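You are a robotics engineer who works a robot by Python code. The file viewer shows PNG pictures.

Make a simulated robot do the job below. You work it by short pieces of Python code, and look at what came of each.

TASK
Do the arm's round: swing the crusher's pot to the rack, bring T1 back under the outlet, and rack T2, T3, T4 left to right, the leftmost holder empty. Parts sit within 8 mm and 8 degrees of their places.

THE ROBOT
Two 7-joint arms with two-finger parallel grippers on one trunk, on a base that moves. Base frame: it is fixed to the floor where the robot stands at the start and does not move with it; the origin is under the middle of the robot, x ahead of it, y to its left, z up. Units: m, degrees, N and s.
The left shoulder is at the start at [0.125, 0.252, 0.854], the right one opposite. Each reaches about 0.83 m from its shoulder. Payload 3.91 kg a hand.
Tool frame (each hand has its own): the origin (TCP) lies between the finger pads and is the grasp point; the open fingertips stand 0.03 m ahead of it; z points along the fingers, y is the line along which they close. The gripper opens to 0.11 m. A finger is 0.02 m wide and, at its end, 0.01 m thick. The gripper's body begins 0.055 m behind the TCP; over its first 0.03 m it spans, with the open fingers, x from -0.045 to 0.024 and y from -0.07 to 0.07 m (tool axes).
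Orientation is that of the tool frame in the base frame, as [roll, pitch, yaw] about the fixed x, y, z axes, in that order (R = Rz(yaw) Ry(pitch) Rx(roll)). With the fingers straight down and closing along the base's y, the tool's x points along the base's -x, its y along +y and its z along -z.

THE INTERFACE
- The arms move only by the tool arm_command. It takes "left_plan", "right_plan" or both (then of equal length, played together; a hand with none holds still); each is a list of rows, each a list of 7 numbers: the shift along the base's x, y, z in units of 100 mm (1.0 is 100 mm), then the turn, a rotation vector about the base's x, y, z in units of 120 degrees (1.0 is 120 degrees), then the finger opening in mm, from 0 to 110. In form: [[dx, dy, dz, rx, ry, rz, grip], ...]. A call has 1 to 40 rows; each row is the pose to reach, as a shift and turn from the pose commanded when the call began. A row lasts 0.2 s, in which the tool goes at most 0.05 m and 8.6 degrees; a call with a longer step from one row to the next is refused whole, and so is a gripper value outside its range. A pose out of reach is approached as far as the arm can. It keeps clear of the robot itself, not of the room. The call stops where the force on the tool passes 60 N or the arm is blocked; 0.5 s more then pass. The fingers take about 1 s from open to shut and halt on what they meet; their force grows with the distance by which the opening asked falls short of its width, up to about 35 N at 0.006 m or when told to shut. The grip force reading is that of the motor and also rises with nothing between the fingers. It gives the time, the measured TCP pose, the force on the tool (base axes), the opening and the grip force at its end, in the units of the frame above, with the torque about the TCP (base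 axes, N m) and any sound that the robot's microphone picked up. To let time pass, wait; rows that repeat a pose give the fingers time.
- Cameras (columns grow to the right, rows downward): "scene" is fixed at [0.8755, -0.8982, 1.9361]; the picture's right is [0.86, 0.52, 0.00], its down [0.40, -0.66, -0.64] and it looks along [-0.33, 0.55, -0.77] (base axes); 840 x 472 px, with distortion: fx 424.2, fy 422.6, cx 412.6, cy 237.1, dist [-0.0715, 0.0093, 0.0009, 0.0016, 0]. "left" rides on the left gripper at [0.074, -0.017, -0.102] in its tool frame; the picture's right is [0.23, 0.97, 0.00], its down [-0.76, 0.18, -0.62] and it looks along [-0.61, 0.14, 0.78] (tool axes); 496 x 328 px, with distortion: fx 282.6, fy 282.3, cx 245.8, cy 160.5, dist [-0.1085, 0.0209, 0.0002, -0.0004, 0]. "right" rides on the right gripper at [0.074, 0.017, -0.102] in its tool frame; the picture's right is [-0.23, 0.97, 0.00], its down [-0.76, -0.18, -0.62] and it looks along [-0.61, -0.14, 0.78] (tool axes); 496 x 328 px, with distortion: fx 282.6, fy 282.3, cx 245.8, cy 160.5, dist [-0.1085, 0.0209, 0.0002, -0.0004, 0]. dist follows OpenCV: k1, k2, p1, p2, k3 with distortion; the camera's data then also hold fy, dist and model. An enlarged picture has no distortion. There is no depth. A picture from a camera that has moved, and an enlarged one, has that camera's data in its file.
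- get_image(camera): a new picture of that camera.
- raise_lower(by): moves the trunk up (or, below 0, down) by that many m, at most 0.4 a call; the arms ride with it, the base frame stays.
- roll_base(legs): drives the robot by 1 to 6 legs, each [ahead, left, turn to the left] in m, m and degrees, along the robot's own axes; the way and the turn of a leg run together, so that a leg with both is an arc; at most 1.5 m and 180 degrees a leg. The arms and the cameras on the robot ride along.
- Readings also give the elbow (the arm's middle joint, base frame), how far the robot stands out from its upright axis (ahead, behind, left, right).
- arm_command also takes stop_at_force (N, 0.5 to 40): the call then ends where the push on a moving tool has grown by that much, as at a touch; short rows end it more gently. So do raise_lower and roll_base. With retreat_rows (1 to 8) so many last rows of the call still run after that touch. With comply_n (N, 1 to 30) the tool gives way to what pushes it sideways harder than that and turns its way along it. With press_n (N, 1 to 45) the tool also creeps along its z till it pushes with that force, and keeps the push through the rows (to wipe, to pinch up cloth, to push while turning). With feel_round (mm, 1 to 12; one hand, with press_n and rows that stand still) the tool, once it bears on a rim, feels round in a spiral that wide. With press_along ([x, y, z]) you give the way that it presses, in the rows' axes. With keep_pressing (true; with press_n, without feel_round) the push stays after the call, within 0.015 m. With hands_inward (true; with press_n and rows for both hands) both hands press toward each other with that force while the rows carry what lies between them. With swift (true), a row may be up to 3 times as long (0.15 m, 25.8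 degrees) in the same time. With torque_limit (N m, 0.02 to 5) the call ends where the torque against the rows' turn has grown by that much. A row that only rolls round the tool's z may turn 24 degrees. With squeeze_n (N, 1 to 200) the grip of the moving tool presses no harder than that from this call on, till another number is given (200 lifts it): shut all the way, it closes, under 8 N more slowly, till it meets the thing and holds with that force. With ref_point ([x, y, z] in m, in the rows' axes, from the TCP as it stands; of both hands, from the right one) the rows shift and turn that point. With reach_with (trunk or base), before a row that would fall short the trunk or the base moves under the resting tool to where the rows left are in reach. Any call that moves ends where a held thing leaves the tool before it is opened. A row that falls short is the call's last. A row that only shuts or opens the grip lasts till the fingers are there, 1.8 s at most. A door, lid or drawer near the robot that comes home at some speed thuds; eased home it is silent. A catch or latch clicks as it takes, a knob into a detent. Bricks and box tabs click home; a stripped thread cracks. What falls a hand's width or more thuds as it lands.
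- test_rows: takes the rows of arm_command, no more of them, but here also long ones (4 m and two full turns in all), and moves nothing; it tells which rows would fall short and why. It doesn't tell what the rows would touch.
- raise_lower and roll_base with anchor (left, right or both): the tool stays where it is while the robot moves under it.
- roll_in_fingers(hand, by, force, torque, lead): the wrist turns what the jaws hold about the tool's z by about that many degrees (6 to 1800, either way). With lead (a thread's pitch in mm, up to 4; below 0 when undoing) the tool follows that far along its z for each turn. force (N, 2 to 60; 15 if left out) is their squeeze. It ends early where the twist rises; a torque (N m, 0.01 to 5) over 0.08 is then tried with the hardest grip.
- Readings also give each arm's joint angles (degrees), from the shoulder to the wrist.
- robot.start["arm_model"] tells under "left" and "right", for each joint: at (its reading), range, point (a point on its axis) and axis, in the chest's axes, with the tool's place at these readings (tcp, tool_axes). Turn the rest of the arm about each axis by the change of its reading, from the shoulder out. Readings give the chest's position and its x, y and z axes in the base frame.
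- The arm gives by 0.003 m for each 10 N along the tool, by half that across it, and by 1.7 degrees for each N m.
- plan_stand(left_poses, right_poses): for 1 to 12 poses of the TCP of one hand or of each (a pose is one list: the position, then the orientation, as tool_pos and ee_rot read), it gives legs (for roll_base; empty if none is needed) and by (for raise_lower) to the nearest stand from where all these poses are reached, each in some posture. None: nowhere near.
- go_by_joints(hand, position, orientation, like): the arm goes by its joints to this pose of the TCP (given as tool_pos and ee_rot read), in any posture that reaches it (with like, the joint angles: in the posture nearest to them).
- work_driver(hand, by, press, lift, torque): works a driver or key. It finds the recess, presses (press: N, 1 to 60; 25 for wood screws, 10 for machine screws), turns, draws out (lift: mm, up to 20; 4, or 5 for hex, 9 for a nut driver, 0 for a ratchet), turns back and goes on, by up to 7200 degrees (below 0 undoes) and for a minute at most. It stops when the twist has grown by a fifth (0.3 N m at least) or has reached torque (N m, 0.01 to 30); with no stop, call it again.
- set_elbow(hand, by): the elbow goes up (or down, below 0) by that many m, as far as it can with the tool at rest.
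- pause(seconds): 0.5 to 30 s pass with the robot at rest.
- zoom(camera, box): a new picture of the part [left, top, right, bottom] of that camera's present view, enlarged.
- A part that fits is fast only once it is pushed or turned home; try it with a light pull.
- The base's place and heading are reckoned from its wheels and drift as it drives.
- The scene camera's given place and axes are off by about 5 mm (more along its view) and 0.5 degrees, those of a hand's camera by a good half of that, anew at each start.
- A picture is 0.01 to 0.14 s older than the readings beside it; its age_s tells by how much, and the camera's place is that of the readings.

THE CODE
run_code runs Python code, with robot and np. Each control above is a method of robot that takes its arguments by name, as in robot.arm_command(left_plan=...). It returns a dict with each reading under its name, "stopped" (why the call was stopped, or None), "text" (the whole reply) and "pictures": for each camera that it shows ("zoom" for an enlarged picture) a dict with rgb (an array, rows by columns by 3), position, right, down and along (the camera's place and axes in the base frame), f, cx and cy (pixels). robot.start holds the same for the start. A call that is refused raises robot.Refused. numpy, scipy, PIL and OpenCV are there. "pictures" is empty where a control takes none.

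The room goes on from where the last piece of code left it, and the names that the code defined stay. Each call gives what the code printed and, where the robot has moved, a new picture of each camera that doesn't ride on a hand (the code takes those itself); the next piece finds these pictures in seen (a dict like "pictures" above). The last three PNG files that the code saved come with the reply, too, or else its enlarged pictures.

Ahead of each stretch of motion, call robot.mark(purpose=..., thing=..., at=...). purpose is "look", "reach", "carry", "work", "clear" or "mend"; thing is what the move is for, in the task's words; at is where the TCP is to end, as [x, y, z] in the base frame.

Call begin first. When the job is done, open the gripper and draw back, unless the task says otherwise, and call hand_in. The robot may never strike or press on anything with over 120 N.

Request:
begin()

```text
The code runs in /workdir/runs/start0.
t: 0.0
left_tool_pos: [0.4178, 0.2051, 0.4391]
left_ee_rot: [-180.0, 0.1, -180.0]
left_force: [-0.3, 0.6, 0.6]
left_torque: [0.01, -0.01, 0.01]
left_opening: 0.1099
left_gripper_force: 0.1
left_joint angles: [44.0, 15.9, -20.2, 120.0, 16.4, -113.8, 27.6]
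left_elbow: [0.1556, 0.3324, 0.5309]
right_tool_pos: [0.4062, -0.1472, 0.4253]
right_ee_rot: [-179.9, 0.0, -180.0]
right_force: [-0.7, 0.5, 1.1]
right_torque: [0.02, 0.01, 0.0]
right_opening: 0.11
right_gripper_force: 0.1
right_joint angles: [38.6, -2.0, -17.9, 117.6, -3.7, -113.3, 16.3]
right_elbow: [0.124, -0.2306, 0.5204]
trunk travel left (down, up): [-0.121, 0.393]
robot x, y, heading: [-0.0016, 0.0025, -0.1]
stands out: [0.469, 0.322, 0.4, 0.309]
chest position: [0.1116, 0.0002, 0.8677]
chest axes: [[0.7232, 0.0, -0.6907], [0.0, 1.0, 0.0], [0.6907, 0.0, 0.7232]]
at 0 s; pictures: scene
```

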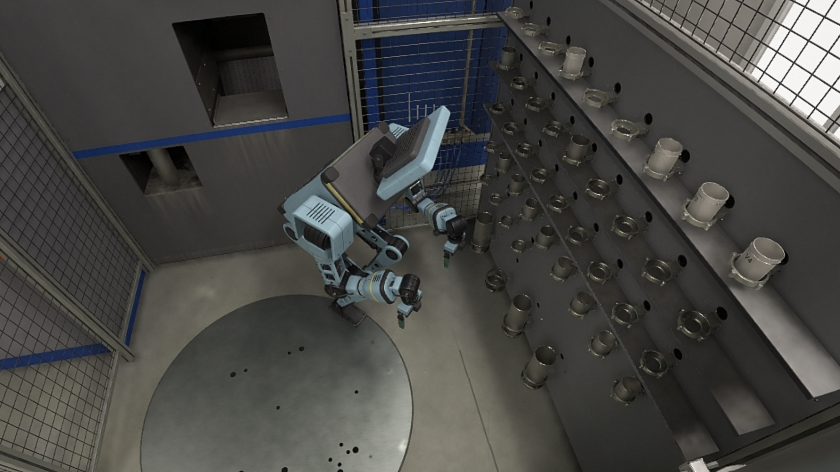

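```python
import json
from PIL import Image
print({k:v for k,v in robot.start.items() if k not in('pictures',)})
print({k:v for k,v in robot.start['pictures']['scene'].items() if k!='rgb'})
def Z(cam,box,name=None):
    r=robot.zoom(camera=cam,box=box)
    p=r['pictures']['zoom']
    if name: Image.fromarray(p['rgb']).save(name)
    return p
p=Z('scene',[620,120,820,300],'a.png'); print(p['rgb'].shape,{k:v for k,v in p.items() if k!='rgb'})
p=Z('scene',[100,120,230,220],'b.png')
p=Z('scene',[480,0,680,160],'c.png')
```

```text
{'stopped': None, 'text': 't: 0.0\nleft_tool_pos: [0.4178, 0.2051, 0.4391]\nleft_ee_rot: [-180.0, 0.1, -180.0]\nleft_force: [-0.3, 0.6, 0.6]\nleft_torque: [0.01, -0.01, 0.01]\nleft_opening: 0.1099\nleft_gripper_force: 0.1\nleft_joint angles: [44.0, 15.9, -20.2, 120.0, 16.4, -113.8, 27.6]\nleft_elbow: [0.1556, 0.3324, 0.5309]\nright_tool_pos: [0.4062, -0.1472, 0.4253]\nright_ee_rot: [-179.9, 0.0, -180.0]\nright_force: [-0.7, 0.5, 1.1]\nright_torque: [0.02, 0.01, 0.0]\nright_opening: 0.11\nright_gripper_force: 0.1\nright_joint angles: [38.6, -2.0, -17.9, 117.6, -3.7, -113.3, 16.3]\nright_elbow: [0.124, -0.2306, 0.5204]\ntrunk travel left (down, up): [-0.121, 0.393]\nrobot x, y, heading: [-0.0016, 0.0025, -0.1]\nstands out: [0.469, 0.322, 0.4, 0.309]\nchest position: [0.1116, 0.0002, 0.8677]\nchest axes: [[0.7232, 0.0, -0.6907], [0.0, 1.0, 0.0], [0.6907, 0.0, 0.7232]]', 't': 0.0, 'left_tool_pos': [0.4178, 0.2051, 0.4391], 'left_ee_rot': [-180.0, 0.1, -180.0], 'left_force': [-0.3, 0.6, 0.6], 'left_torque': [0.01, -0.01, 0.01], 'left_opening': 0.1099, 'left_gripper_force': 0.1, 'left_joint angles': [44.0, 15.9, -20.2, 120.0, 16.4, -113.8, 27.6], 'left_elbow': [0.1556, 0.3324, 0.5309], 'right_tool_pos': [0.4062, -0.1472, 0.4253], 'right_ee_rot': [-179.9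, 0.0, -180.0], 'right_force': [-0.7, 0.5, 1.1], 'right_torque': [0.02, 0.01, 0.0], 'right_opening': 0.11, 'right_gripper_force': 0.1, 'right_joint angles': [38.6, -2.0, -17.9, 117.6, -3.7, -113.3, 16.3], 'right_elbow': [0.124, -0.2306, 0.5204], 'trunk travel left (down, up)': [-0.121, 0.393], 'robot x, y, heading': [-0.0016, 0.0025, -0.1], 'stands out': [0.469, 0.322, 0.4, 0.309], 'chest position': [0.1116, 0.0002, 0.8677], 'chest axes': [[0.7232, 0.0, -0.6907], [0.0, 1.0, 0.0], [0.6907, 0.0, 0.7232]], 'arm_model': {'left': {'at': [43.96, 15.86, -20.22, 120.01, 16.39, -113.78, 27.65], 'range': [[-66.0, 170.0], [-23.0, 147.0], [-147.0, 147.0], [2.0, 144.0], [-164.0, 164.0], [-115.0, 115.0], [-172.0, 172.0]], 'point': [[0.02, 0.182, 0.0], [0.02, 0.252, 0.0], [0.0867, 0.2793, -0.0691], [0.2645, 0.333, -0.2129], [0.3232, 0.2934, -0.1384], [0.3875, 0.2047, 0.0394], [0.4254, 0.2047, -0.0003]], 'axis': [[0.0, -1.0, 0.0], [0.7198, 0.0, 0.6942], [-0.6678, -0.2733, 0.6924], [-0.0707, -0.9026, -0.4246], [-0.3077, 0.4246, -0.8515], [-0.3355, -0.8858, -0.3205], [-0.6907, 0.0, 0.7231]], 'slides': [False, False, False, False, False, False, False], 'tcp': [0.5187, 0.2047, -0.098], 'tool_axes': [[-0.7231, -0.0001, -0.6907], [-0.0001, 1.0, 0.0], [0.6907, 0.0, -0.7231]]}, 'right': {'at': [38.63, -1.97, -17.93, 117.57, -3.74, -113.32, 16.27], 'range': [[-66.0, 170.0], [-23.0, 147.0], [-147.0, 147.0], [2.0, 144.0], [-164.0, 164.0], [-115.0, 115.0], [-172.0, 172.0]], 'point': [[0.02, -0.182, 0.0], [0.02, -0.252, 0.0], [0.0823, -0.2486, -0.0779], [0.2497, -0.2313, -0.2418], [0.3124, -0.2009, -0.1662], [0.3885, -0.1472, 0.0208], [0.4264, -0.1472, -0.0189]], 'axis': [[0.0, -1.0, 0.0], [-0.7812, 0.0, -0.6243], [0.6239, 0.0344, -0.7807], [0.261, -0.9509, 0.1666], [0.3643, 0.2569, 0.8952], [0.202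, -0.9601, 0.1933], [0.6907, -0.0002, -0.7232]], 'slides': [False, False, False, False, False, False, False], 'tcp': [0.5197, -0.1473, -0.1166], 'tool_axes': [[-0.7232, 0.0005, -0.6907], [0.0005, 1.0, 0.0002], [0.6907, -0.0002, -0.7232]]}}}
{'position': array([ 0.8755, -0.8982,  1.9361]), 'right': array([0.8562, 0.5166, 0.    ]), 'down': array([ 0.3958, -0.656 , -0.6426]), 'along': array([-0.332 ,  0.5502, -0.7662]), 'f': 424.2, 'cx': 412.6, 'cy': 237.1, 'fy': 422.6, 'dist': array([-0.0715,  0.0093,  0.0009,  0.0016,  0.    ]), 'model': 'radial', 'age_s': 0.042}
(475, 840, 3) {'position': array([ 0.8755, -0.8982,  1.9361]), 'right': array([0.8562, 0.5166, 0.    ]), 'down': array([ 0.3958, -0.656 , -0.6426]), 'along': array([-0.332 ,  0.5502, -0.7662]), 'f': 1040.9, 'cx': -311.7, 'cy': 310.3, 'age_s': 0.042}
at 0 s; pictures: a.png, b.png, c.png
```

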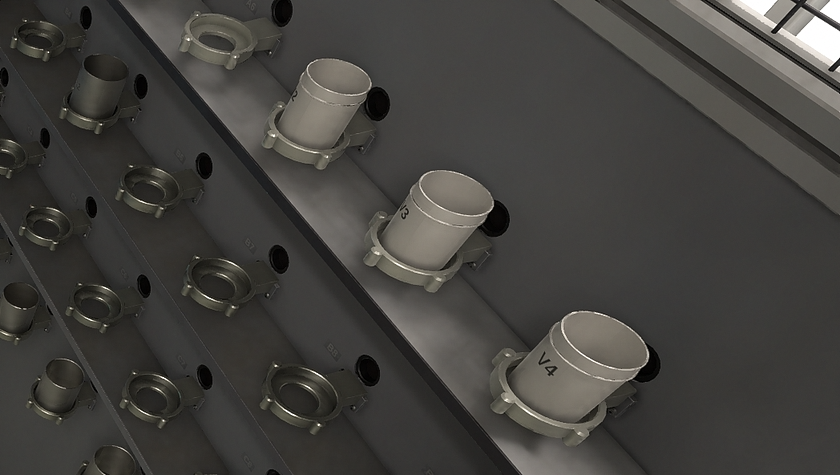

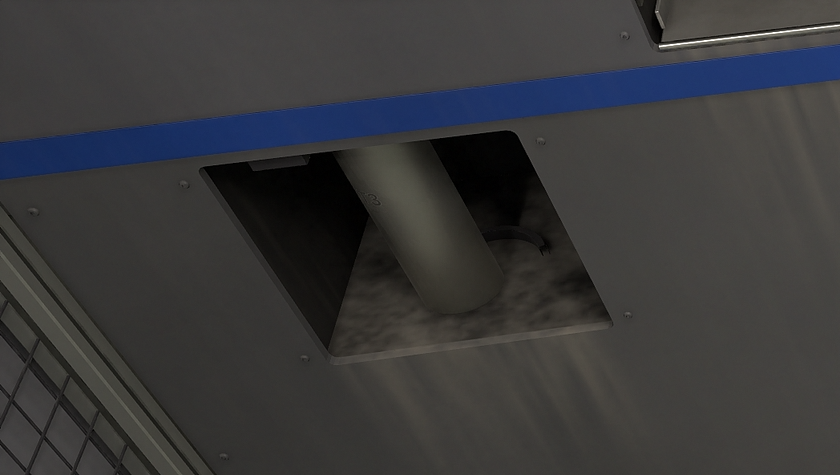

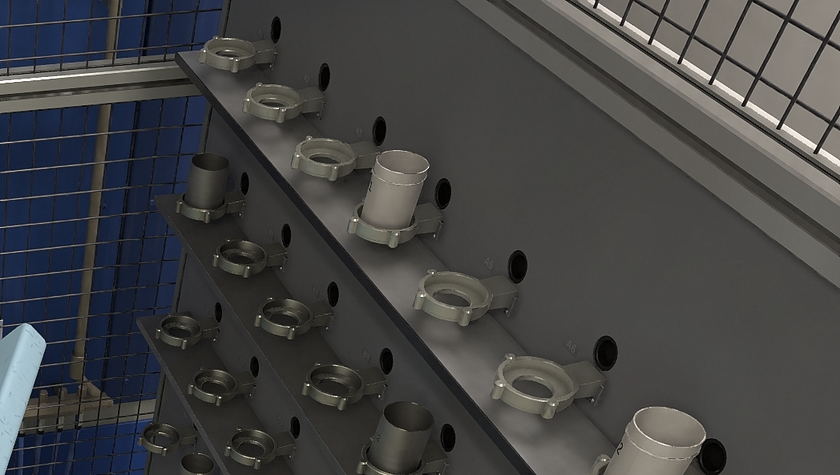

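```python
def Z(cam,box,name=None,g=1.0):
    r=robot.zoom(camera=cam,box=box)
    p=r['pictures']['zoom']
    if name: Image.fromarray((255*(p['rgb']/255.)**g).astype(np.uint8)).save(name)
    return p
p=Z('scene',[440,190,600,400],'a.png',0.6)
p=Z('scene',[460,100,640,280],'b.png',0.6)
p=Z('scene',[500,250,720,420],'c.png',0.6)
```

```text
at 0 s; pictures: a.png, b.png, c.png
```

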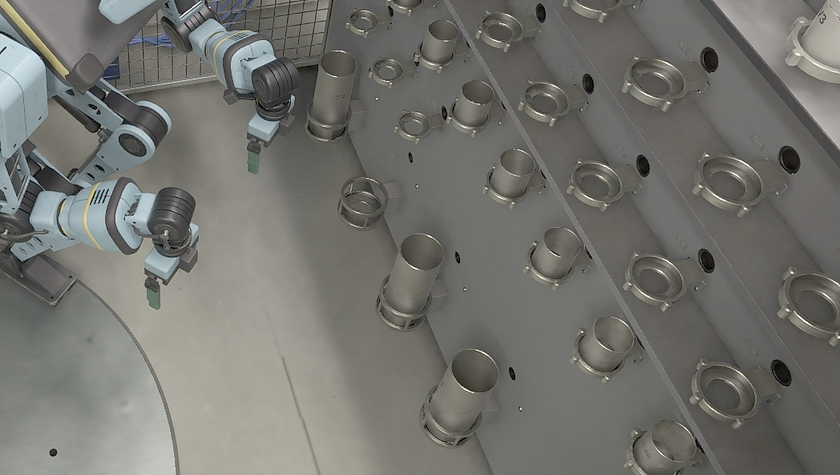

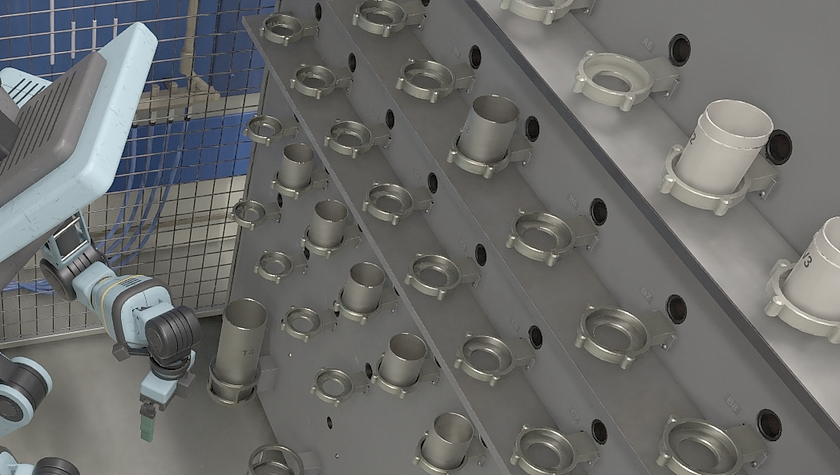

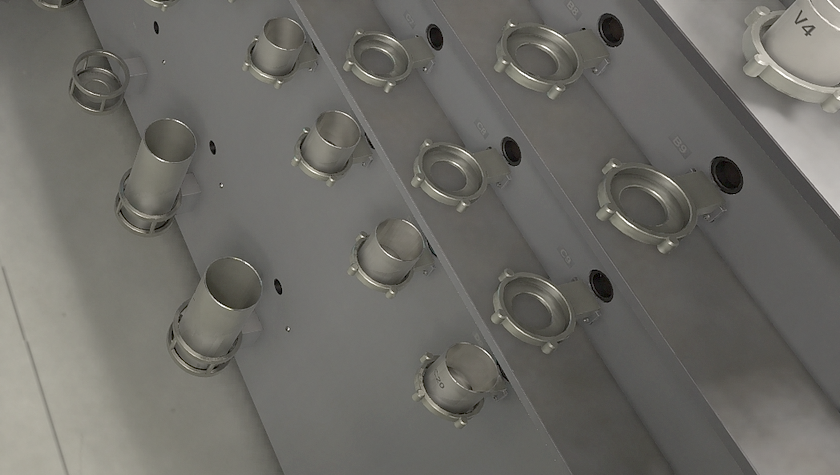

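```python
def G(cam,name=None,g=0.7,s=2):
    p=robot.get_image(camera=cam)['pictures'][cam]
    if name:
        im=Image.fromarray((255*(p['rgb']/255.)**g).astype(np.uint8))
        im.resize((im.width*s,im.height*s),Image.LANCZOS).save(name)
    return p
pl=G('left','a.png');pr=G('right','b.png');ps=G('scene','c.png')
```

```text
at 0 s; pictures: a.png, b.png, c.png
```

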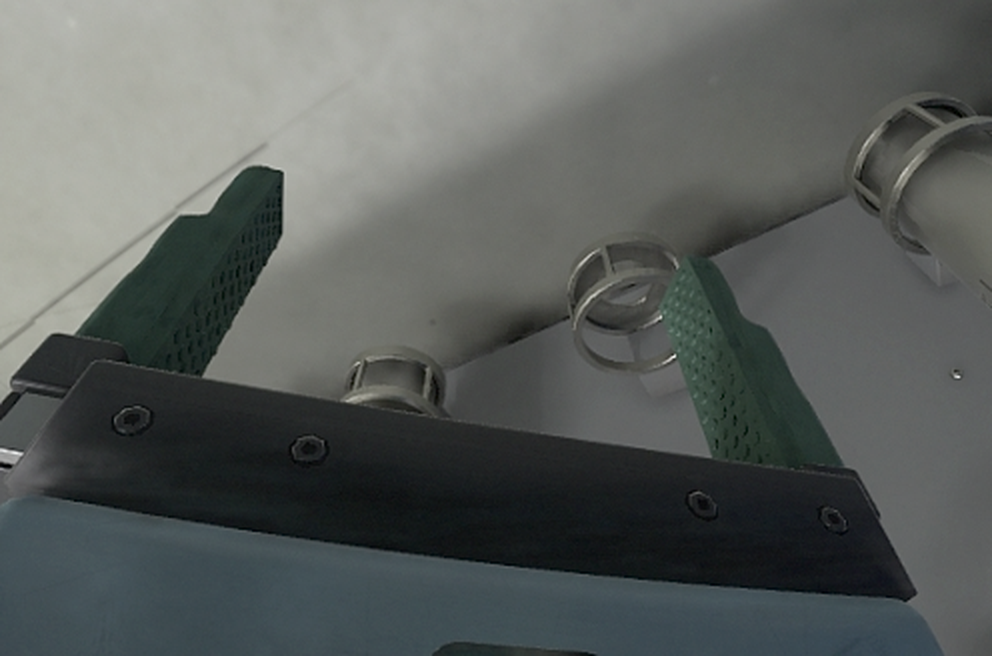

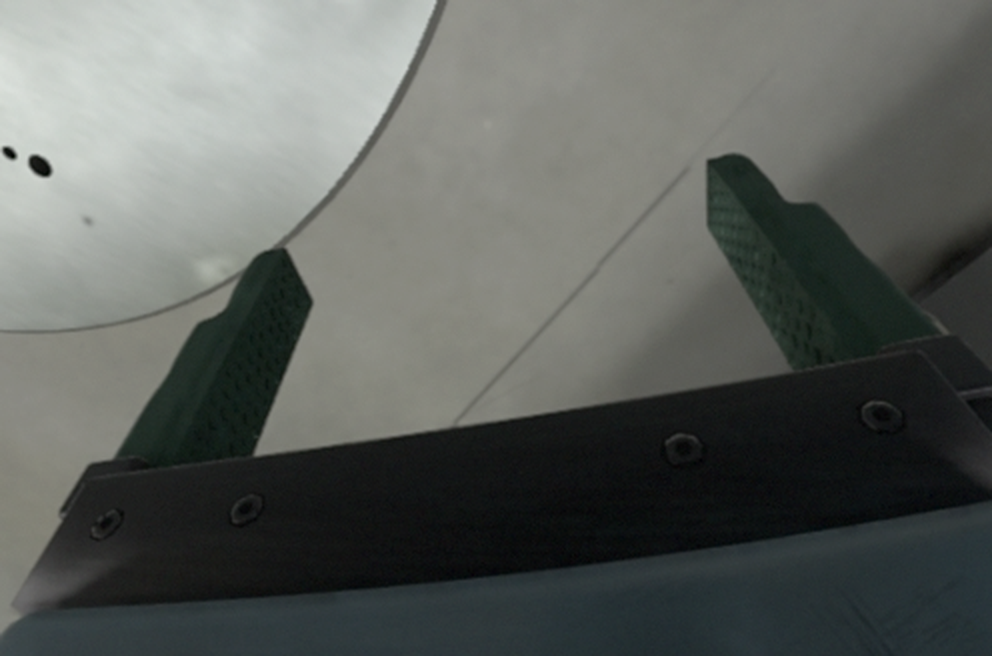

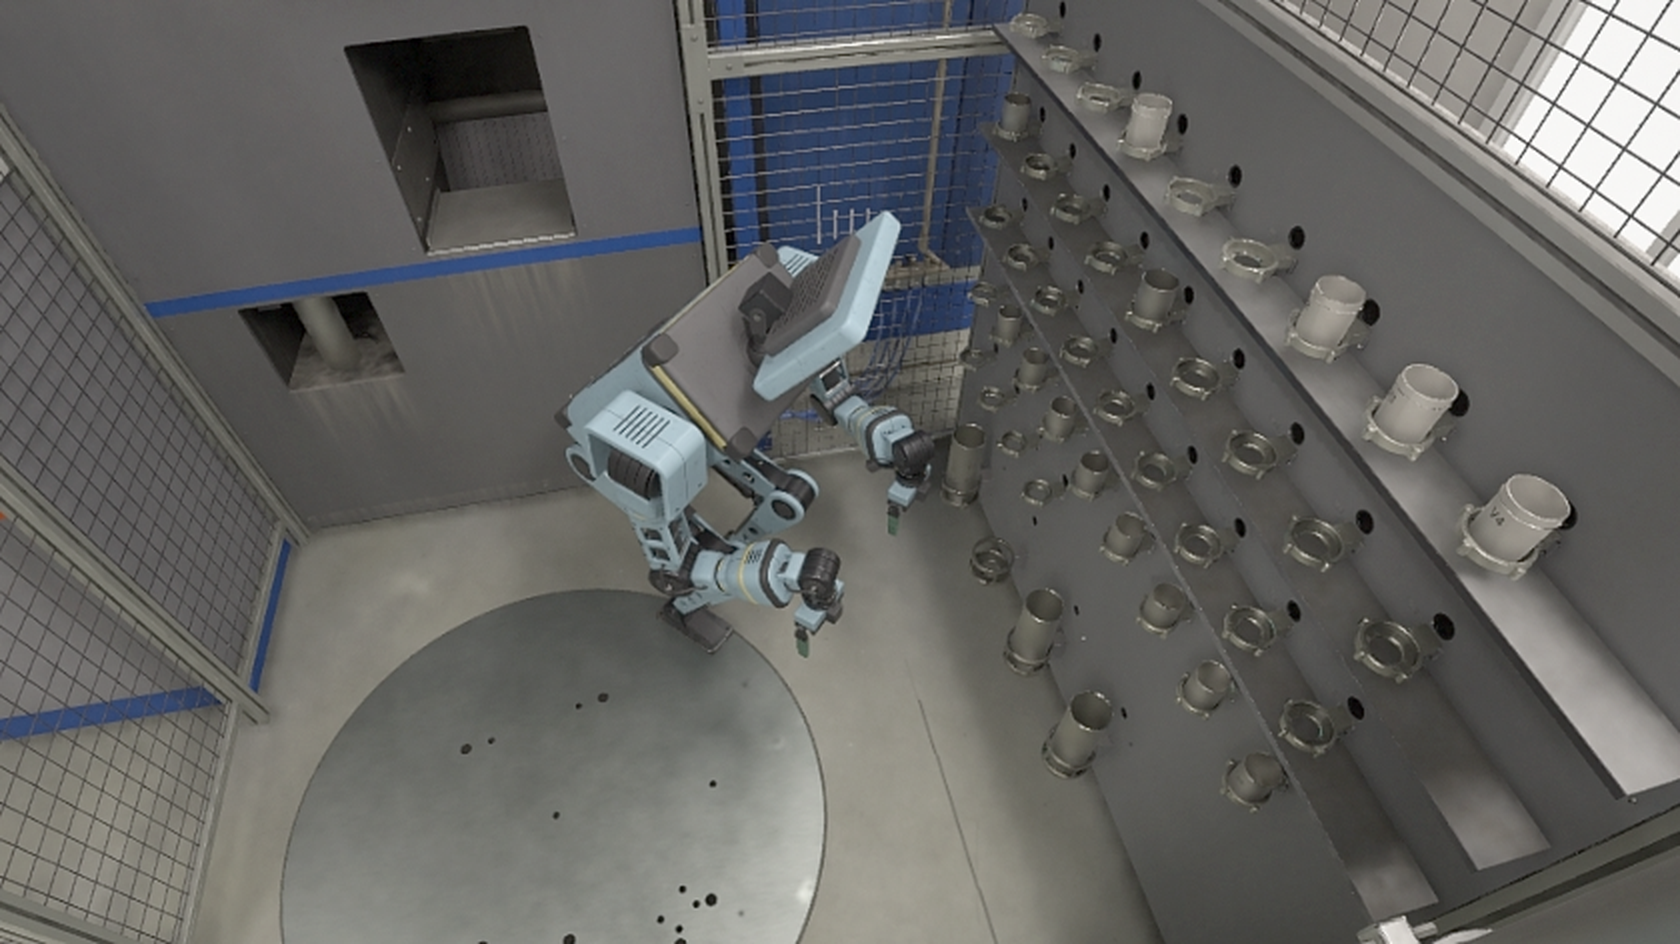

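```python
z1=Z('scene',[455,205,510,258],'a.png',0.6)
z3=Z('scene',[490,288,545,342],'b.png',0.6)
z4=Z('scene',[510,340,566,394],'c.png',0.6)
```

```text
at 0 s; pictures: a.png, b.png, c.png
```

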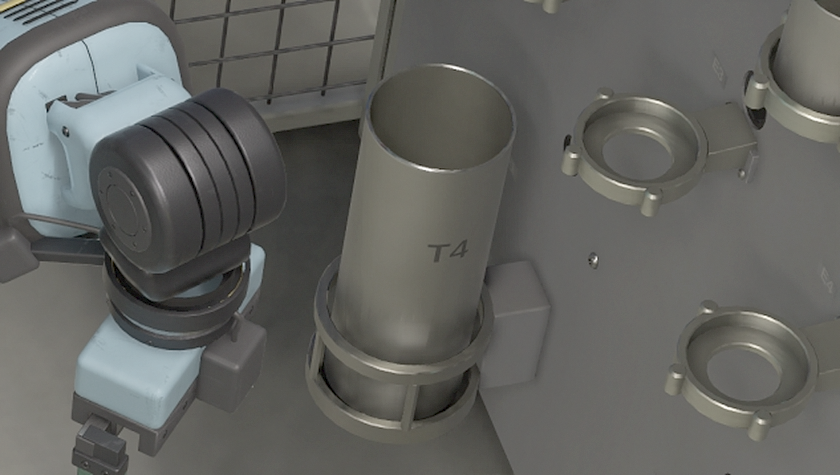

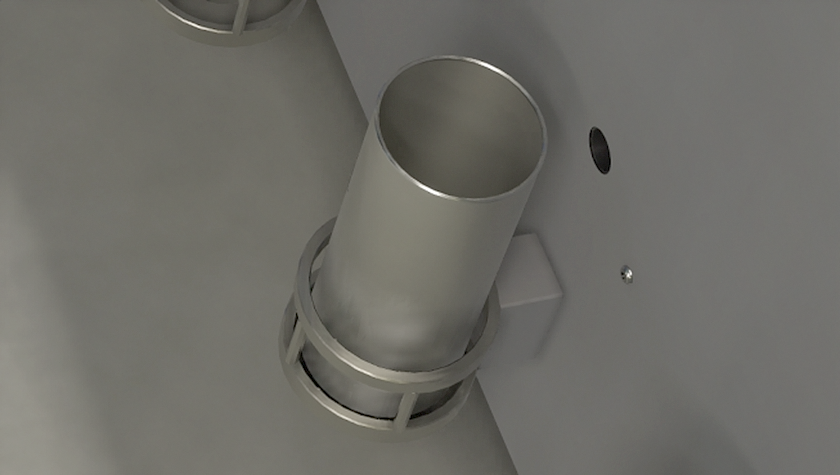

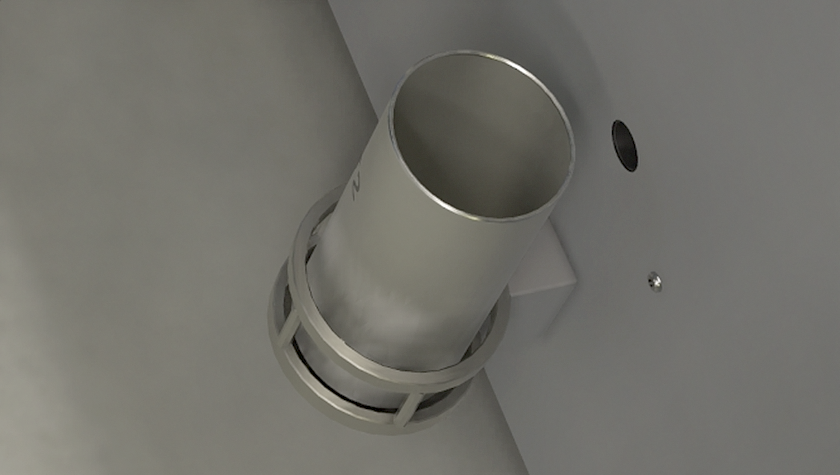

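```python
zc=Z('scene',[130,140,200,200],'a.png',0.5)
z2=Z('scene',[470,255,520,305],'b.png',0.6)
zl=Z('left',[380,30,496,180],'c.png',0.6)
```

```text
at 0 s; pictures: a.png, b.png, c.png
```

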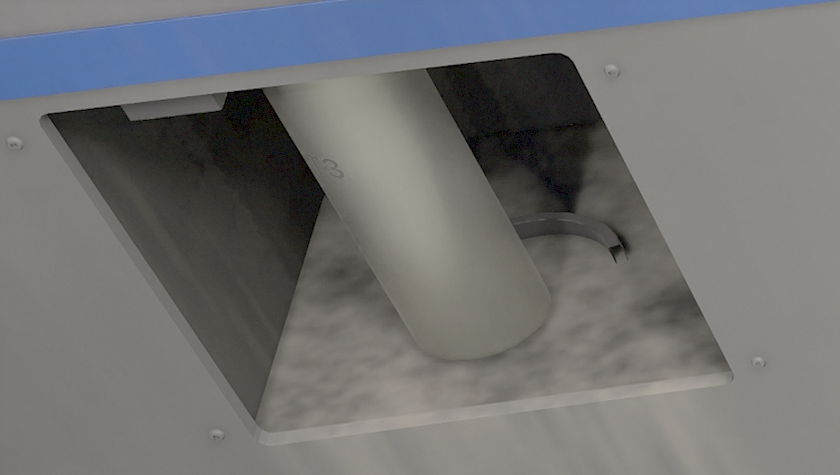

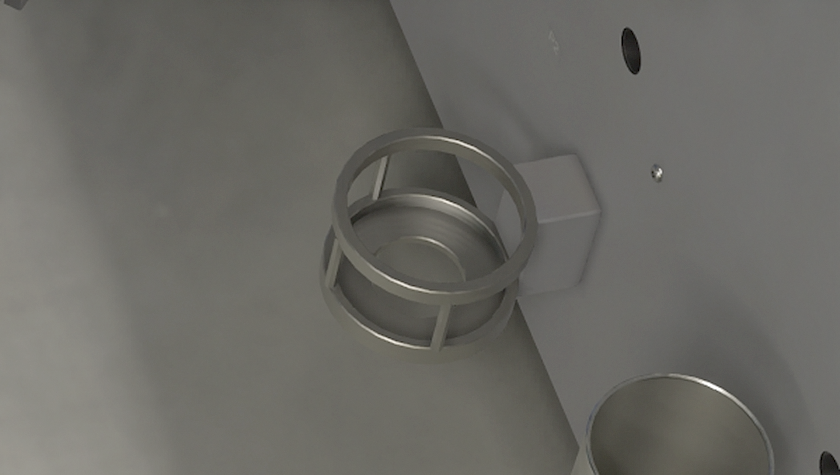

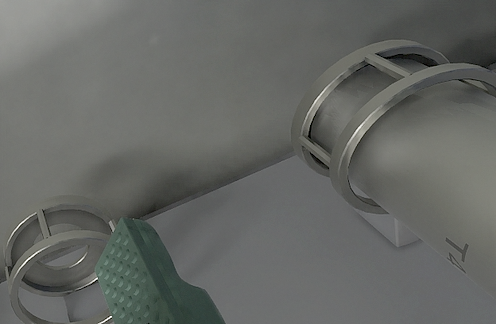

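```python
import cv2
from scipy.spatial.transform import Rotation as Rot
from scipy.optimize import least_squares
np.set_printoptions(precision=4,suppress=True)
def ray(p,u,v):
    fy=p.get('fy',p['f'])
    if 'dist' in p and p['dist'] is not None:
        K=np.array([[p['f'],0,p['cx']],[0,fy,p['cy']],[0,0,1.]])
        x,y=cv2.undistortPointsIter(np.array([[[u,v]]],float),K,np.array(p['dist'],float),None,None,(3,100,1e-9))[0,0]
    else: x,y=(u-p['cx'])/p['f'],(v-p['cy'])/fy
    d=x*np.array(p['right'])+y*np.array(p['down'])+np.array(p['along'])
    return np.array(p['position']),d/np.linalg.norm(d)
def proj(p,P):
    P=np.atleast_2d(P)-np.array(p['position'])
    z=P@np.array(p['along']);x=P@np.array(p['right'])/z;y=P@np.array(p['down'])/z
    if 'dist' in p and p['dist'] is not None:
        k1,k2,p1,p2,k3=p['dist'];r2=x*x+y*y;k=1+k1*r2+k2*r2**2+k3*r2**3
        x,y=x*k+2*p1*x*y+p2*(r2+2*x*x),y*k+p1*(r2+2*y*y)+2*p2*x*y
    return np.c_[p['f']*x+p['cx'],p.get('fy',p['f'])*y+p['cy']]
def onz(p,u,v,z):
    o,d=ray(p,u,v);return o+d*(z-o[2])/d[2]
def onplane(p,u,v,P0,n):
    o,d=ray(p,u,v);return o+d*((P0-o)@n)/(d@n)
def tri(obs):
    A=np.zeros((3,3));b=np.zeros(3);rs=[]
    for p,u,v in obs:
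        o,d=ray(p,u,v);M=np.eye(3)-np.outer(d,d);A+=M;b+=M@o;rs.append((o,M))
    X=np.linalg.solve(A,b);return X,[round(float(np.linalg.norm(M@(X-o))),4) for o,M in rs]
print('rack floor',onz(z2,392,5,0),onz(z2,578,440,0),onz(z4,526,470,0),onz(z1,510,470,0))
print('rack floor L',onz(pl,225,184,0),onz(pl,420,100,0))
print('crusher floor',onz(ps,156,266,0),onz(ps,292,244,0))
print('fence',onz(ps,400,229,0),onz(ps,145,272,0),onz(ps,115,352,0),onz(ps,92,470,0))
print('H2 top ring',tri([(z2,435,209),(pl,318,160)]))
print('H2 low ring',tri([(z2,421,268),(pl,314,143)]))
zf=Z('scene',[130,200,330,290],'a.png',0.6)
zb=Z('scene',[260,200,440,340],'b.png',0.6)
zl2=Z('left',[260,100,380,200],'c.png',0.6)
```

```text
rack floor [ 0.5005  0.6096 -0.    ] [0.7173 0.3808 0.    ] [1.0648 0.0108 0.    ] [0.5091 0.5978 0.    ]
rack floor L [0.8558 0.2509 0.    ] [0.5148 0.6187 0.    ]
crusher floor [-1.1245 -0.4632  0.    ] [-0.5471  0.0778  0.    ]
fence [-0.062   0.5077  0.    ] [-1.145  -0.5259  0.    ] [-0.856  -0.9283  0.    ] [-0.4651 -1.3268  0.    ]
H2 top ring (array([0.6092, 0.3745, 0.1609]), [0.0044, 0.0044])
H2 low ring (array([0.6107, 0.3775, 0.1038]), [0.0066, 0.0066])
at 0 s; pictures: a.png, b.png, c.png
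```

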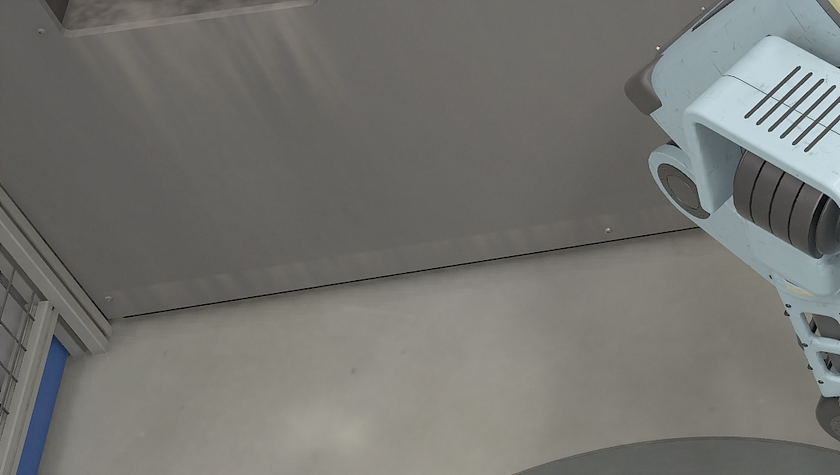

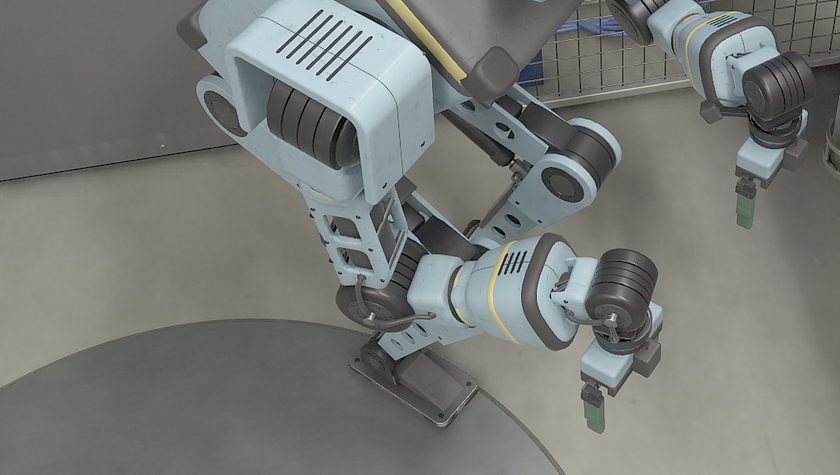

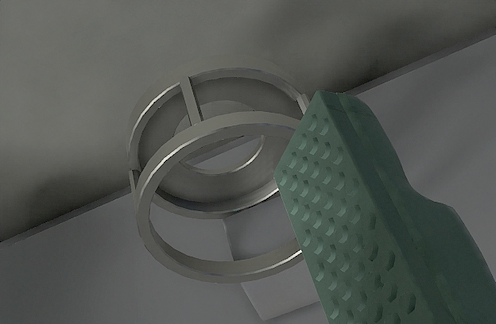

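```python
from PIL import ImageDraw
TH=np.radians(43.3)
U=np.array([np.cos(TH),np.sin(TH),0]);V=np.array([-np.sin(TH),np.cos(TH),0]);W=np.array([0,0,1.])
RM=np.c_[U,V,W]
def toR(P):return np.array(P)@RM
def toB(Q):return np.array(Q)@RM.T
a=onz(zf,125,317,0);b=onz(zf,696,228,0);print(toR(a),toR(b),np.degrees(np.arctan2(*(b-a)[[1,0]])))
P0=(a+b)/2
for n,(u,v) in dict(TL=(38,114),TR=(572,52),BL=(260,447),BR=(738,382)).items():
    print(n,toR(onplane(zc,u,v,P0,V)))
def circ(c,r,n=120):
    t=np.linspace(0,2*np.pi,n);return np.array(c)+r*np.c_[np.cos(t),np.sin(t),0*t]
def fitc(p,pts,z):
    Q=np.array([onz(p,u,v,z) for u,v in pts])[:,:2]
    s=least_squares(lambda x:np.linalg.norm(Q-x[:2],axis=1)-x[2],[*Q.mean(0),.04])
    return np.array([s.x[0],s.x[1],z]),s.x[2],np.abs(s.fun).max()
ringS=[(435,128),(380,138),(345,168),(332,205),(345,245),(390,279),(440,292),(500,277),(530,248),(538,220),(525,180),(490,145)]
ringL=[(136,215),(143,182),(165,153),(200,131),(245,121),(290,124),(150,250),(185,275),(230,283),(280,271)]
for z in (.14,.15,.16,.17,.18):
    c,r,e=fitc(z2,ringS,z);c2,r2,e2=fitc(zl2,ringL,z);print(z,toR(c),r,e,toR(c2),r2,e2)
rim1=[(440,64),(400,73),(374,95),(368,115),(380,143),(410,164),(450,172),(490,162),(512,138),(516,118),(503,90),(475,71)]
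rim3=[(450,56),(410,65),(384,88),(375,120),(388,157),(420,187),(470,202),(515,190),(540,165),(548,135),(533,95),(495,65)]
rim4=[(465,50),(425,60),(398,87),(389,120),(402,165),(440,203),(495,222),(540,209),(568,180),(576,148),(558,98),(515,61)]
for z in (.26,.28,.3):
    for p,pts in((z1,rim1),(z3,rim3),(z4,rim4)):
        c,r,e=fitc(p,pts,z);print(z,toR(c),round(r,4),round(e,4))
```

```text
[-1.1245  0.4438 -0.    ] [-0.3301  0.4382  0.    ] 42.89499575225141
TL [-0.9565  0.441   0.782 ]
TR [-0.6675  0.441   0.7788]
BL [-0.9614  0.441   0.5176]
BR [-0.6713  0.441   0.5164]
0.14 [ 0.7041 -0.1357  0.14  ] 0.05471861170679318 0.0020886774017411444 [ 0.7325 -0.1474  0.14  ] 0.061050832119354075 0.0009847560972002234
0.15 [ 0.7003 -0.1419  0.15  ] 0.05441395933940728 0.002077048442471023 [ 0.7238 -0.1462  0.15  ] 0.05953629894871747 0.0009603265234108468
0.16 [ 0.6965 -0.1481  0.16  ] 0.05410930697202355 0.0020654194831527806 [ 0.7151 -0.145   0.16  ] 0.05802176577824333 0.0009358969494823038
0.17 [ 0.6927 -0.1543  0.17  ] 0.053804654604640026 0.0020537905235924053 [ 0.7063 -0.1438  0.17  ] 0.05650723260770271 0.000911467375679452
0.18 [ 0.6889 -0.1606  0.18  ] 0.053500002237256726 0.002042161564244263 [ 0.6976 -0.1426  0.18  ] 0.05499269943712666 0.0008870378017874353
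0.26 [0.7268 0.1685 0.26  ] 0.0442 0.0015
0.26 [ 0.7274 -0.3706  0.26  ] 0.0449 0.0012
0.26 [ 0.7277 -0.6357  0.26  ] 0.0448 0.0012
0.28 [0.7184 0.1515 0.28  ] 0.0437 0.0015
0.28 [ 0.7189 -0.3812  0.28  ] 0.0443 0.0012
0.28 [ 0.7193 -0.6431  0.28  ] 0.0443 0.0012
0.3 [0.7099 0.1345 0.3   ] 0.0431 0.0015
0.3 [ 0.7105 -0.3917  0.3   ] 0.0438 0.0012
0.3 [ 0.7109 -0.6505  0.3   ] 0.0438 0.0012
at 0 s; pictures: none, as the robot has not moved
```

```python
zn=0.517
c,r,e=fitc(zc,[(416,345),(432,356),(460,361),(495,354),(530,335),(548,313),(551,298)],zn);print('T3',toR(c),r,e)
c,r,e=fitc(zc,[(522,239),(550,235),(580,237),(600,245),(610,254),(617,265)],zn);print('arc inner',toR(c),r,e)
print('niche back',toR(onz(zc,600,122,zn)),toR(onz(zc,470,138,zn)),'left wall',toR(onz(zc,325,200,zn)),toR(onz(zc,257,420,zn)))
# holders on plane u=0.70
for n,(u,v) in dict(E1=(487,180),E2=(495,199),E3=(506,221),E4=(519,245),D1=(491,147),D6=(562,273),D9=(624,394),C1=(497,108),C9=(653,362),B9=(694,323),A1=(514,12),A6=(624,128)).items():
    print(n,toR(onplane(ps,u,v,0.70*U,U)))
for n,(u,v) in dict(shA=(839,392),shB=(775,424),shC=(719,451)).items():
    Pw=onplane(ps,u,v,0.785*U,U);print(n,toR(Pw))
    uu={'shA':(811,399),'shB':(739,435),'shC':(685,462)}[n];print('  front',toR(onz(ps,*uu,Pw[2])))
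def Rtool(head,pitch=0,up=True):
    h=np.radians(head);p=np.radians(pitch)
    z=np.array([np.cos(h)*np.cos(p),np.sin(h)*np.cos(p),-np.sin(p)])
    x=np.array([np.cos(h)*np.sin(p),np.sin(h)*np.sin(p),np.cos(p)])*(1 if up else -1)
    return np.c_[x,np.cross(z,x),z]
def rpy(R):
    import warnings
    with warnings.catch_warnings():
        warnings.simplefilter('ignore');return Rot.from_matrix(R).as_euler('xyz',degrees=True)
for up in (True,False):
    o=list(rpy(Rtool(43.3,1,up)))
    print(up,robot.plan_stand(left_poses=[list(toB([.70,-.41,.26]))+o,list(toB([.55,-.41,.35]))+o],right_poses=[list(toB([.70,-.41,.26]))+o,list(toB([.55,-.41,.35]))+o])['text'])
    o=list(rpy(Rtool(133.3,1,up)))
    print(up,robot.plan_stand(left_poses=[list(toB([-.815,.6,.65]))+o,list(toB([-.815,.35,.65]))+o])['text'])
zz=Z('scene',[0,100,260,400],'a.png',0.6)
zz=Z('scene',[160,160,200,190],'b.png',0.45)
```

```text
T3 [-0.8431  0.5421  0.517 ] 0.04295634799625719 0.0004405275181219234
arc inner [-0.8187  0.5602  0.517 ] 0.05850171889544113 0.0003710678356005845
niche back [-0.7933  0.7373  0.517 ] [-0.8797  0.7381  0.517 ] left wall [-0.9663  0.6889  0.517 ] [-0.9687  0.4684  0.517 ]
E1 [0.7    0.1723 0.5373]
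E2 [0.7    0.0505 0.5252]
E3 [ 0.7    -0.0961  0.5285]
E4 [ 0.7    -0.2485  0.5409]
D1 [0.7    0.1915 0.724 ]
D6 [ 0.7    -0.5457  0.7468]
D9 [ 0.7    -0.9754  0.739 ]
C1 [0.7    0.1983 0.9262]
C9 [ 0.7    -0.9658  0.9401]
B9 [ 0.7    -0.9662  1.1425]
A1 [0.7    0.1907 1.3277]
A6 [ 0.7    -0.5323  1.3368]
shA [ 0.785  -1.1842  1.2474]
  front [ 0.7248 -1.1812  1.2474]
shB [ 0.785  -1.186   1.0745]
  front [ 0.6961 -1.185   1.0745]
shC [ 0.785  -1.1879  0.8673]
  front [ 0.6887 -1.1885  0.8673]
True legs: None
by: None
True legs: [[-0.375, -0.375, 0.0], [0.0, 0.0, 60.0]]
by: 0.2
False legs: None
by: None
False legs: [[-0.375, -0.375, 0.0], [0.0, 0.0, 60.0]]
by: 0.2
at 0 s; pictures: scene, a.png, b.png
```

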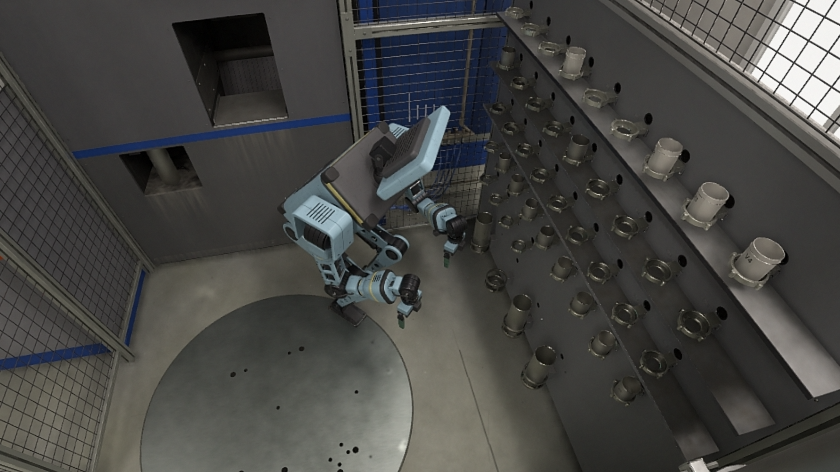

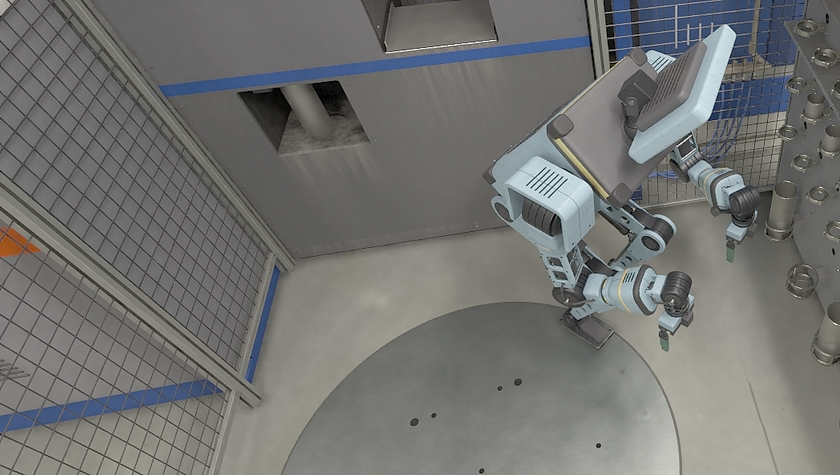

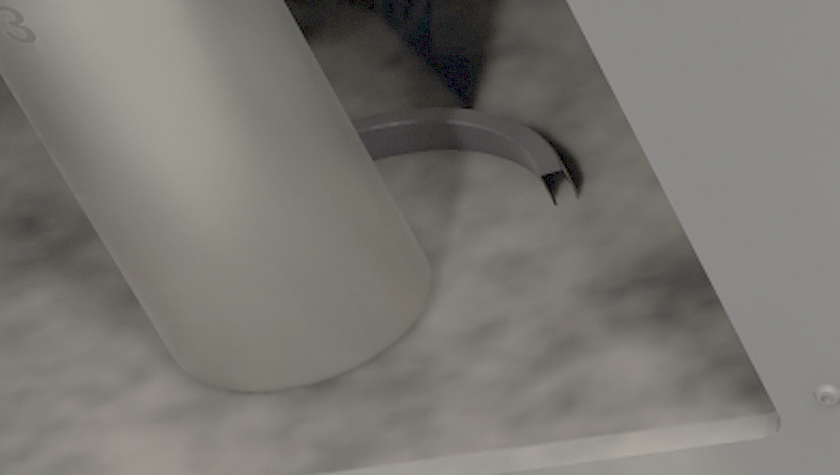

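```python
AM=robot.start['arm_model']
def fk(h,q,full=False):
    m=AM[h];R=np.eye(3);t=np.zeros(3);pts=[]
    for i in range(7):
        a=np.array(m['axis'][i]);a=a/np.linalg.norm(a);p=np.array(m['point'][i])
        pts.append(R@p+t)
        Ri=cv2.Rodrigues(a*np.radians(q[i]-m['at'][i]))[0]
        t=t+R@(p-Ri@p);R=R@Ri
    P=R@np.array(m['tcp'])+t;T=R@np.array(m['tool_axes']).T
    return (P,T,pts) if full else (P,T)
C0=np.array(robot.start['chest position']);CA0=np.array(robot.start['chest axes']).T
for h in('left','right'):
    P,T,pts=fk(h,robot.start[h+'_joint angles'],True);print(C0+CA0@P,CA0@T, CA0@np.array(AM[h]['tool_axes']))
    P,T,pts=fk(h,[0]*7,True);print(P,T,np.array(pts))
for up in (True,False):
  for pit,z in ((1,.26),(1,.30),(10,.28),(20,.29),(30,.3)):
    o=list(rpy(Rtool(43.3,pit,up)))
    ps_=[list(toB([.70,-.41,z]))+o,list(toB([.58,-.41,z+.09]))+o]
    print(up,pit,z,robot.plan_stand(left_poses=ps_)['text'].replace('\n',' '),'|',robot.plan_stand(right_poses=ps_)['text'].replace('\n',' '))
```

```text
[0.4193 0.2053 0.4387] [[-1.      0.0005  0.0003]
 [ 0.0005  1.      0.0008]
 [-0.0003  0.0008 -1.    ]] [[-0.0459 -0.0001 -0.999 ]
 [-0.0001  1.      0.    ]
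 [ 0.999   0.0001 -0.0459]]
[ 0.02    0.2521 -0.8299] [[-1.      0.0001  0.0001]
 [ 0.0001  1.      0.0001]
 [-0.0001  0.0002 -1.    ]] [[ 0.02    0.182   0.    ]
 [ 0.02    0.252   0.    ]
 [ 0.02    0.252  -0.0998]
 [ 0.0501  0.252  -0.3328]
 [ 0.0201  0.2521 -0.4311]
 [ 0.02    0.2521 -0.64  ]
 [ 0.02    0.2521 -0.6949]]
[ 0.4068 -0.1469  0.4245] [[-1.0001  0.0013  0.0001]
 [ 0.0013  1.      0.0011]
 [-0.0001  0.0011 -1.0001]] [[-0.046   0.0002 -0.999 ]
 [ 0.0005  1.      0.0002]
 [ 0.999  -0.0005 -0.046 ]]
[ 0.0199 -0.2519 -0.83  ] [[-1.     -0.0003 -0.    ]
 [-0.0003  1.      0.0002]
 [ 0.      0.0002 -1.    ]] [[ 0.02   -0.182   0.    ]
 [ 0.02   -0.252   0.    ]
 [ 0.02   -0.252  -0.0998]
 [ 0.05   -0.2519 -0.3328]
 [ 0.0199 -0.252  -0.4311]
 [ 0.0199 -0.2519 -0.64  ]
 [ 0.0199 -0.2519 -0.6949]]
True 1 0.26 legs: [[0.6, -0.225, 0.0]] by: -0.1 | legs: [[0.225, 0.075, 0.0], [0.0, 0.0, 30.0]] by: -0.1
True 1 0.3 legs: [[0.15, 0.075, 0.0], [0.0, 0.0, -30.0]] by: -0.1 | legs: [[0.15, 0.15, 0.0], [0.0, 0.0, 30.0]] by: -0.1
True 10 0.28 legs: [[0.15, 0.075, 0.0], [0.0, 0.0, -30.0]] by: -0.1 | legs: [[0.225, 0.075, 0.0], [0.0, 0.0, 15.0]] by: -0.1
True 20 0.29 legs: [[0.15, 0.075, 0.0], [0.0, 0.0, -30.0]] by: -0.1 | legs: [[0.225, 0.15, 0.0]] by: -0.1
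True 30 0.3 legs: [[0.15, 0.075, 0.0], [0.0, 0.0, -15.0]] by: -0.1 | legs: [[0.225, 0.15, 0.0]] by: -0.1
False 1 0.26 legs: [[0.6, -0.225, 0.0]] by: -0.1 | legs: [[0.225, 0.075, 0.0], [0.0, 0.0, 30.0]] by: -0.1
False 1 0.3 legs: [[0.15, 0.075, 0.0], [0.0, 0.0, -30.0]] by: -0.1 | legs: [[0.15, 0.15, 0.0], [0.0, 0.0, 30.0]] by: -0.1
False 10 0.28 legs: [[0.15, 0.075, 0.0], [0.0, 0.0, -30.0]] by: -0.1 | legs: [[0.225, 0.075, 0.0], [0.0, 0.0, 15.0]] by: -0.1
False 20 0.29 legs: [[0.15, 0.075, 0.0], [0.0, 0.0, -30.0]] by: -0.1 | legs: [[0.225, 0.15, 0.0]] by: -0.1
False 30 0.3 legs: [[0.15, 0.075, 0.0], [0.0, 0.0, -15.0]] by: -0.1 | legs: [[0.225, 0.15, 0.0]] by: -0.1
at 0 s; pictures: scene
```

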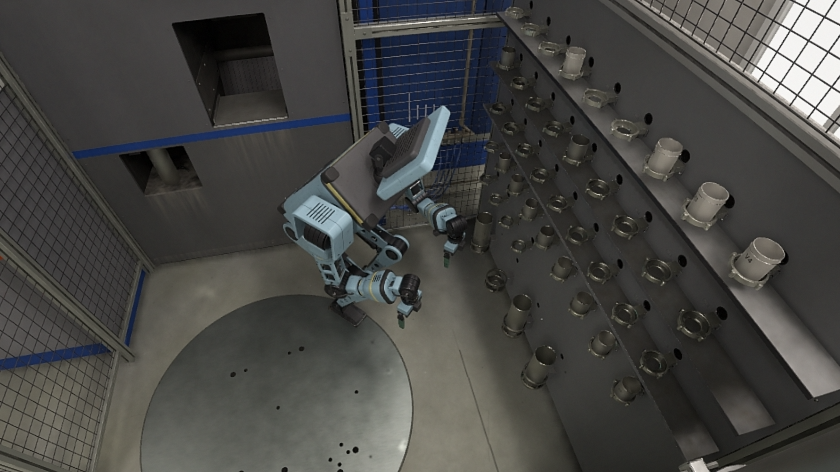

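```python
T3s=toB([-0.843,0.542,0.67])
robot.mark(purpose='reach',thing="the crusher's pot (T3)",at=[float(x) for x in T3s])
st=robot.raise_lower(by=0.22);print(st['text'])
```

```text
t: 3.3
left_tool_pos: [0.4174, 0.2049, 0.6585]
left_ee_rot: [-180.0, 0.1, -180.0]
left_force: [0.3, 0.3, 0.4]
left_torque: [0.02, 0.01, -0.02]
left_opening: 0.1099
left_gripper_force: 0.1
left_joint angles: [38.6, 12.8, -18.9, 110.2, 15.7, -112.4, 23.8]
left_elbow: [0.1442, 0.316, 0.758]
right_tool_pos: [0.407, -0.1474, 0.6431]
right_ee_rot: [-179.9, 0.0, -180.0]
right_force: [0.4, 0.5, 0.7]
right_torque: [0.03, 0.0, -0.04]
right_opening: 0.11
right_gripper_force: 0.1
right_joint angles: [33.8, -4.3, -14.9, 108.2, -3.8, -111.7, 13.7]
right_elbow: [0.1208, -0.2188, 0.7493]
trunk travel left (down, up): [-0.341, 0.173]
robot x, y, heading: [-0.0016, 0.0025, -0.1]
stands out: [0.467, 0.308, 0.381, 0.311]
chest position: [0.0565, 0.0007, 1.0881]
chest axes: [[0.8546, 0.0, -0.5193], [0.0, 1.0, 0.0], [0.5193, 0.0, 0.8546]]
at 3 s; pictures: scene
```

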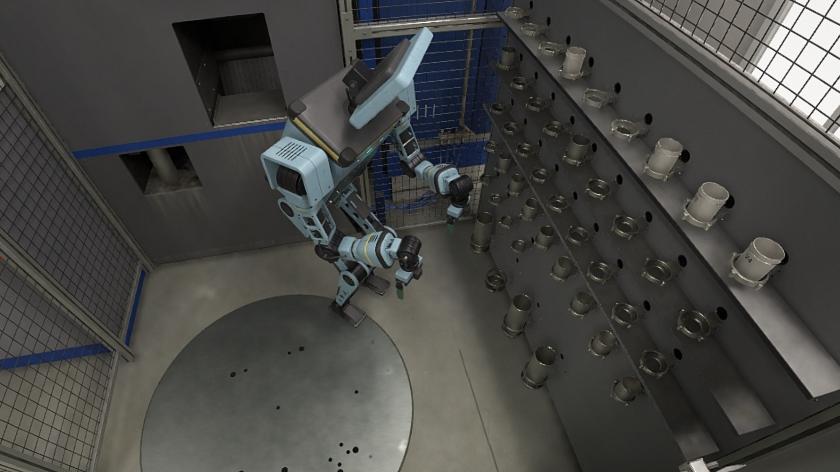

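```python
st1=st
pl1=G('left','a.png',0.6)
q=proj(pl1,toB([.70,-.147,.15]))[0];print(q)
zl3=Z('left',[int(q[0]-45),int(q[1]-30),int(q[0]+45),int(q[1]+30)],'b.png',0.6)
zt=Z('scene',[380,190,480,310],'c.png',0.6)
```

```text
[296.6659  99.0542]
at 3 s; pictures: a.png, b.png, c.png
```

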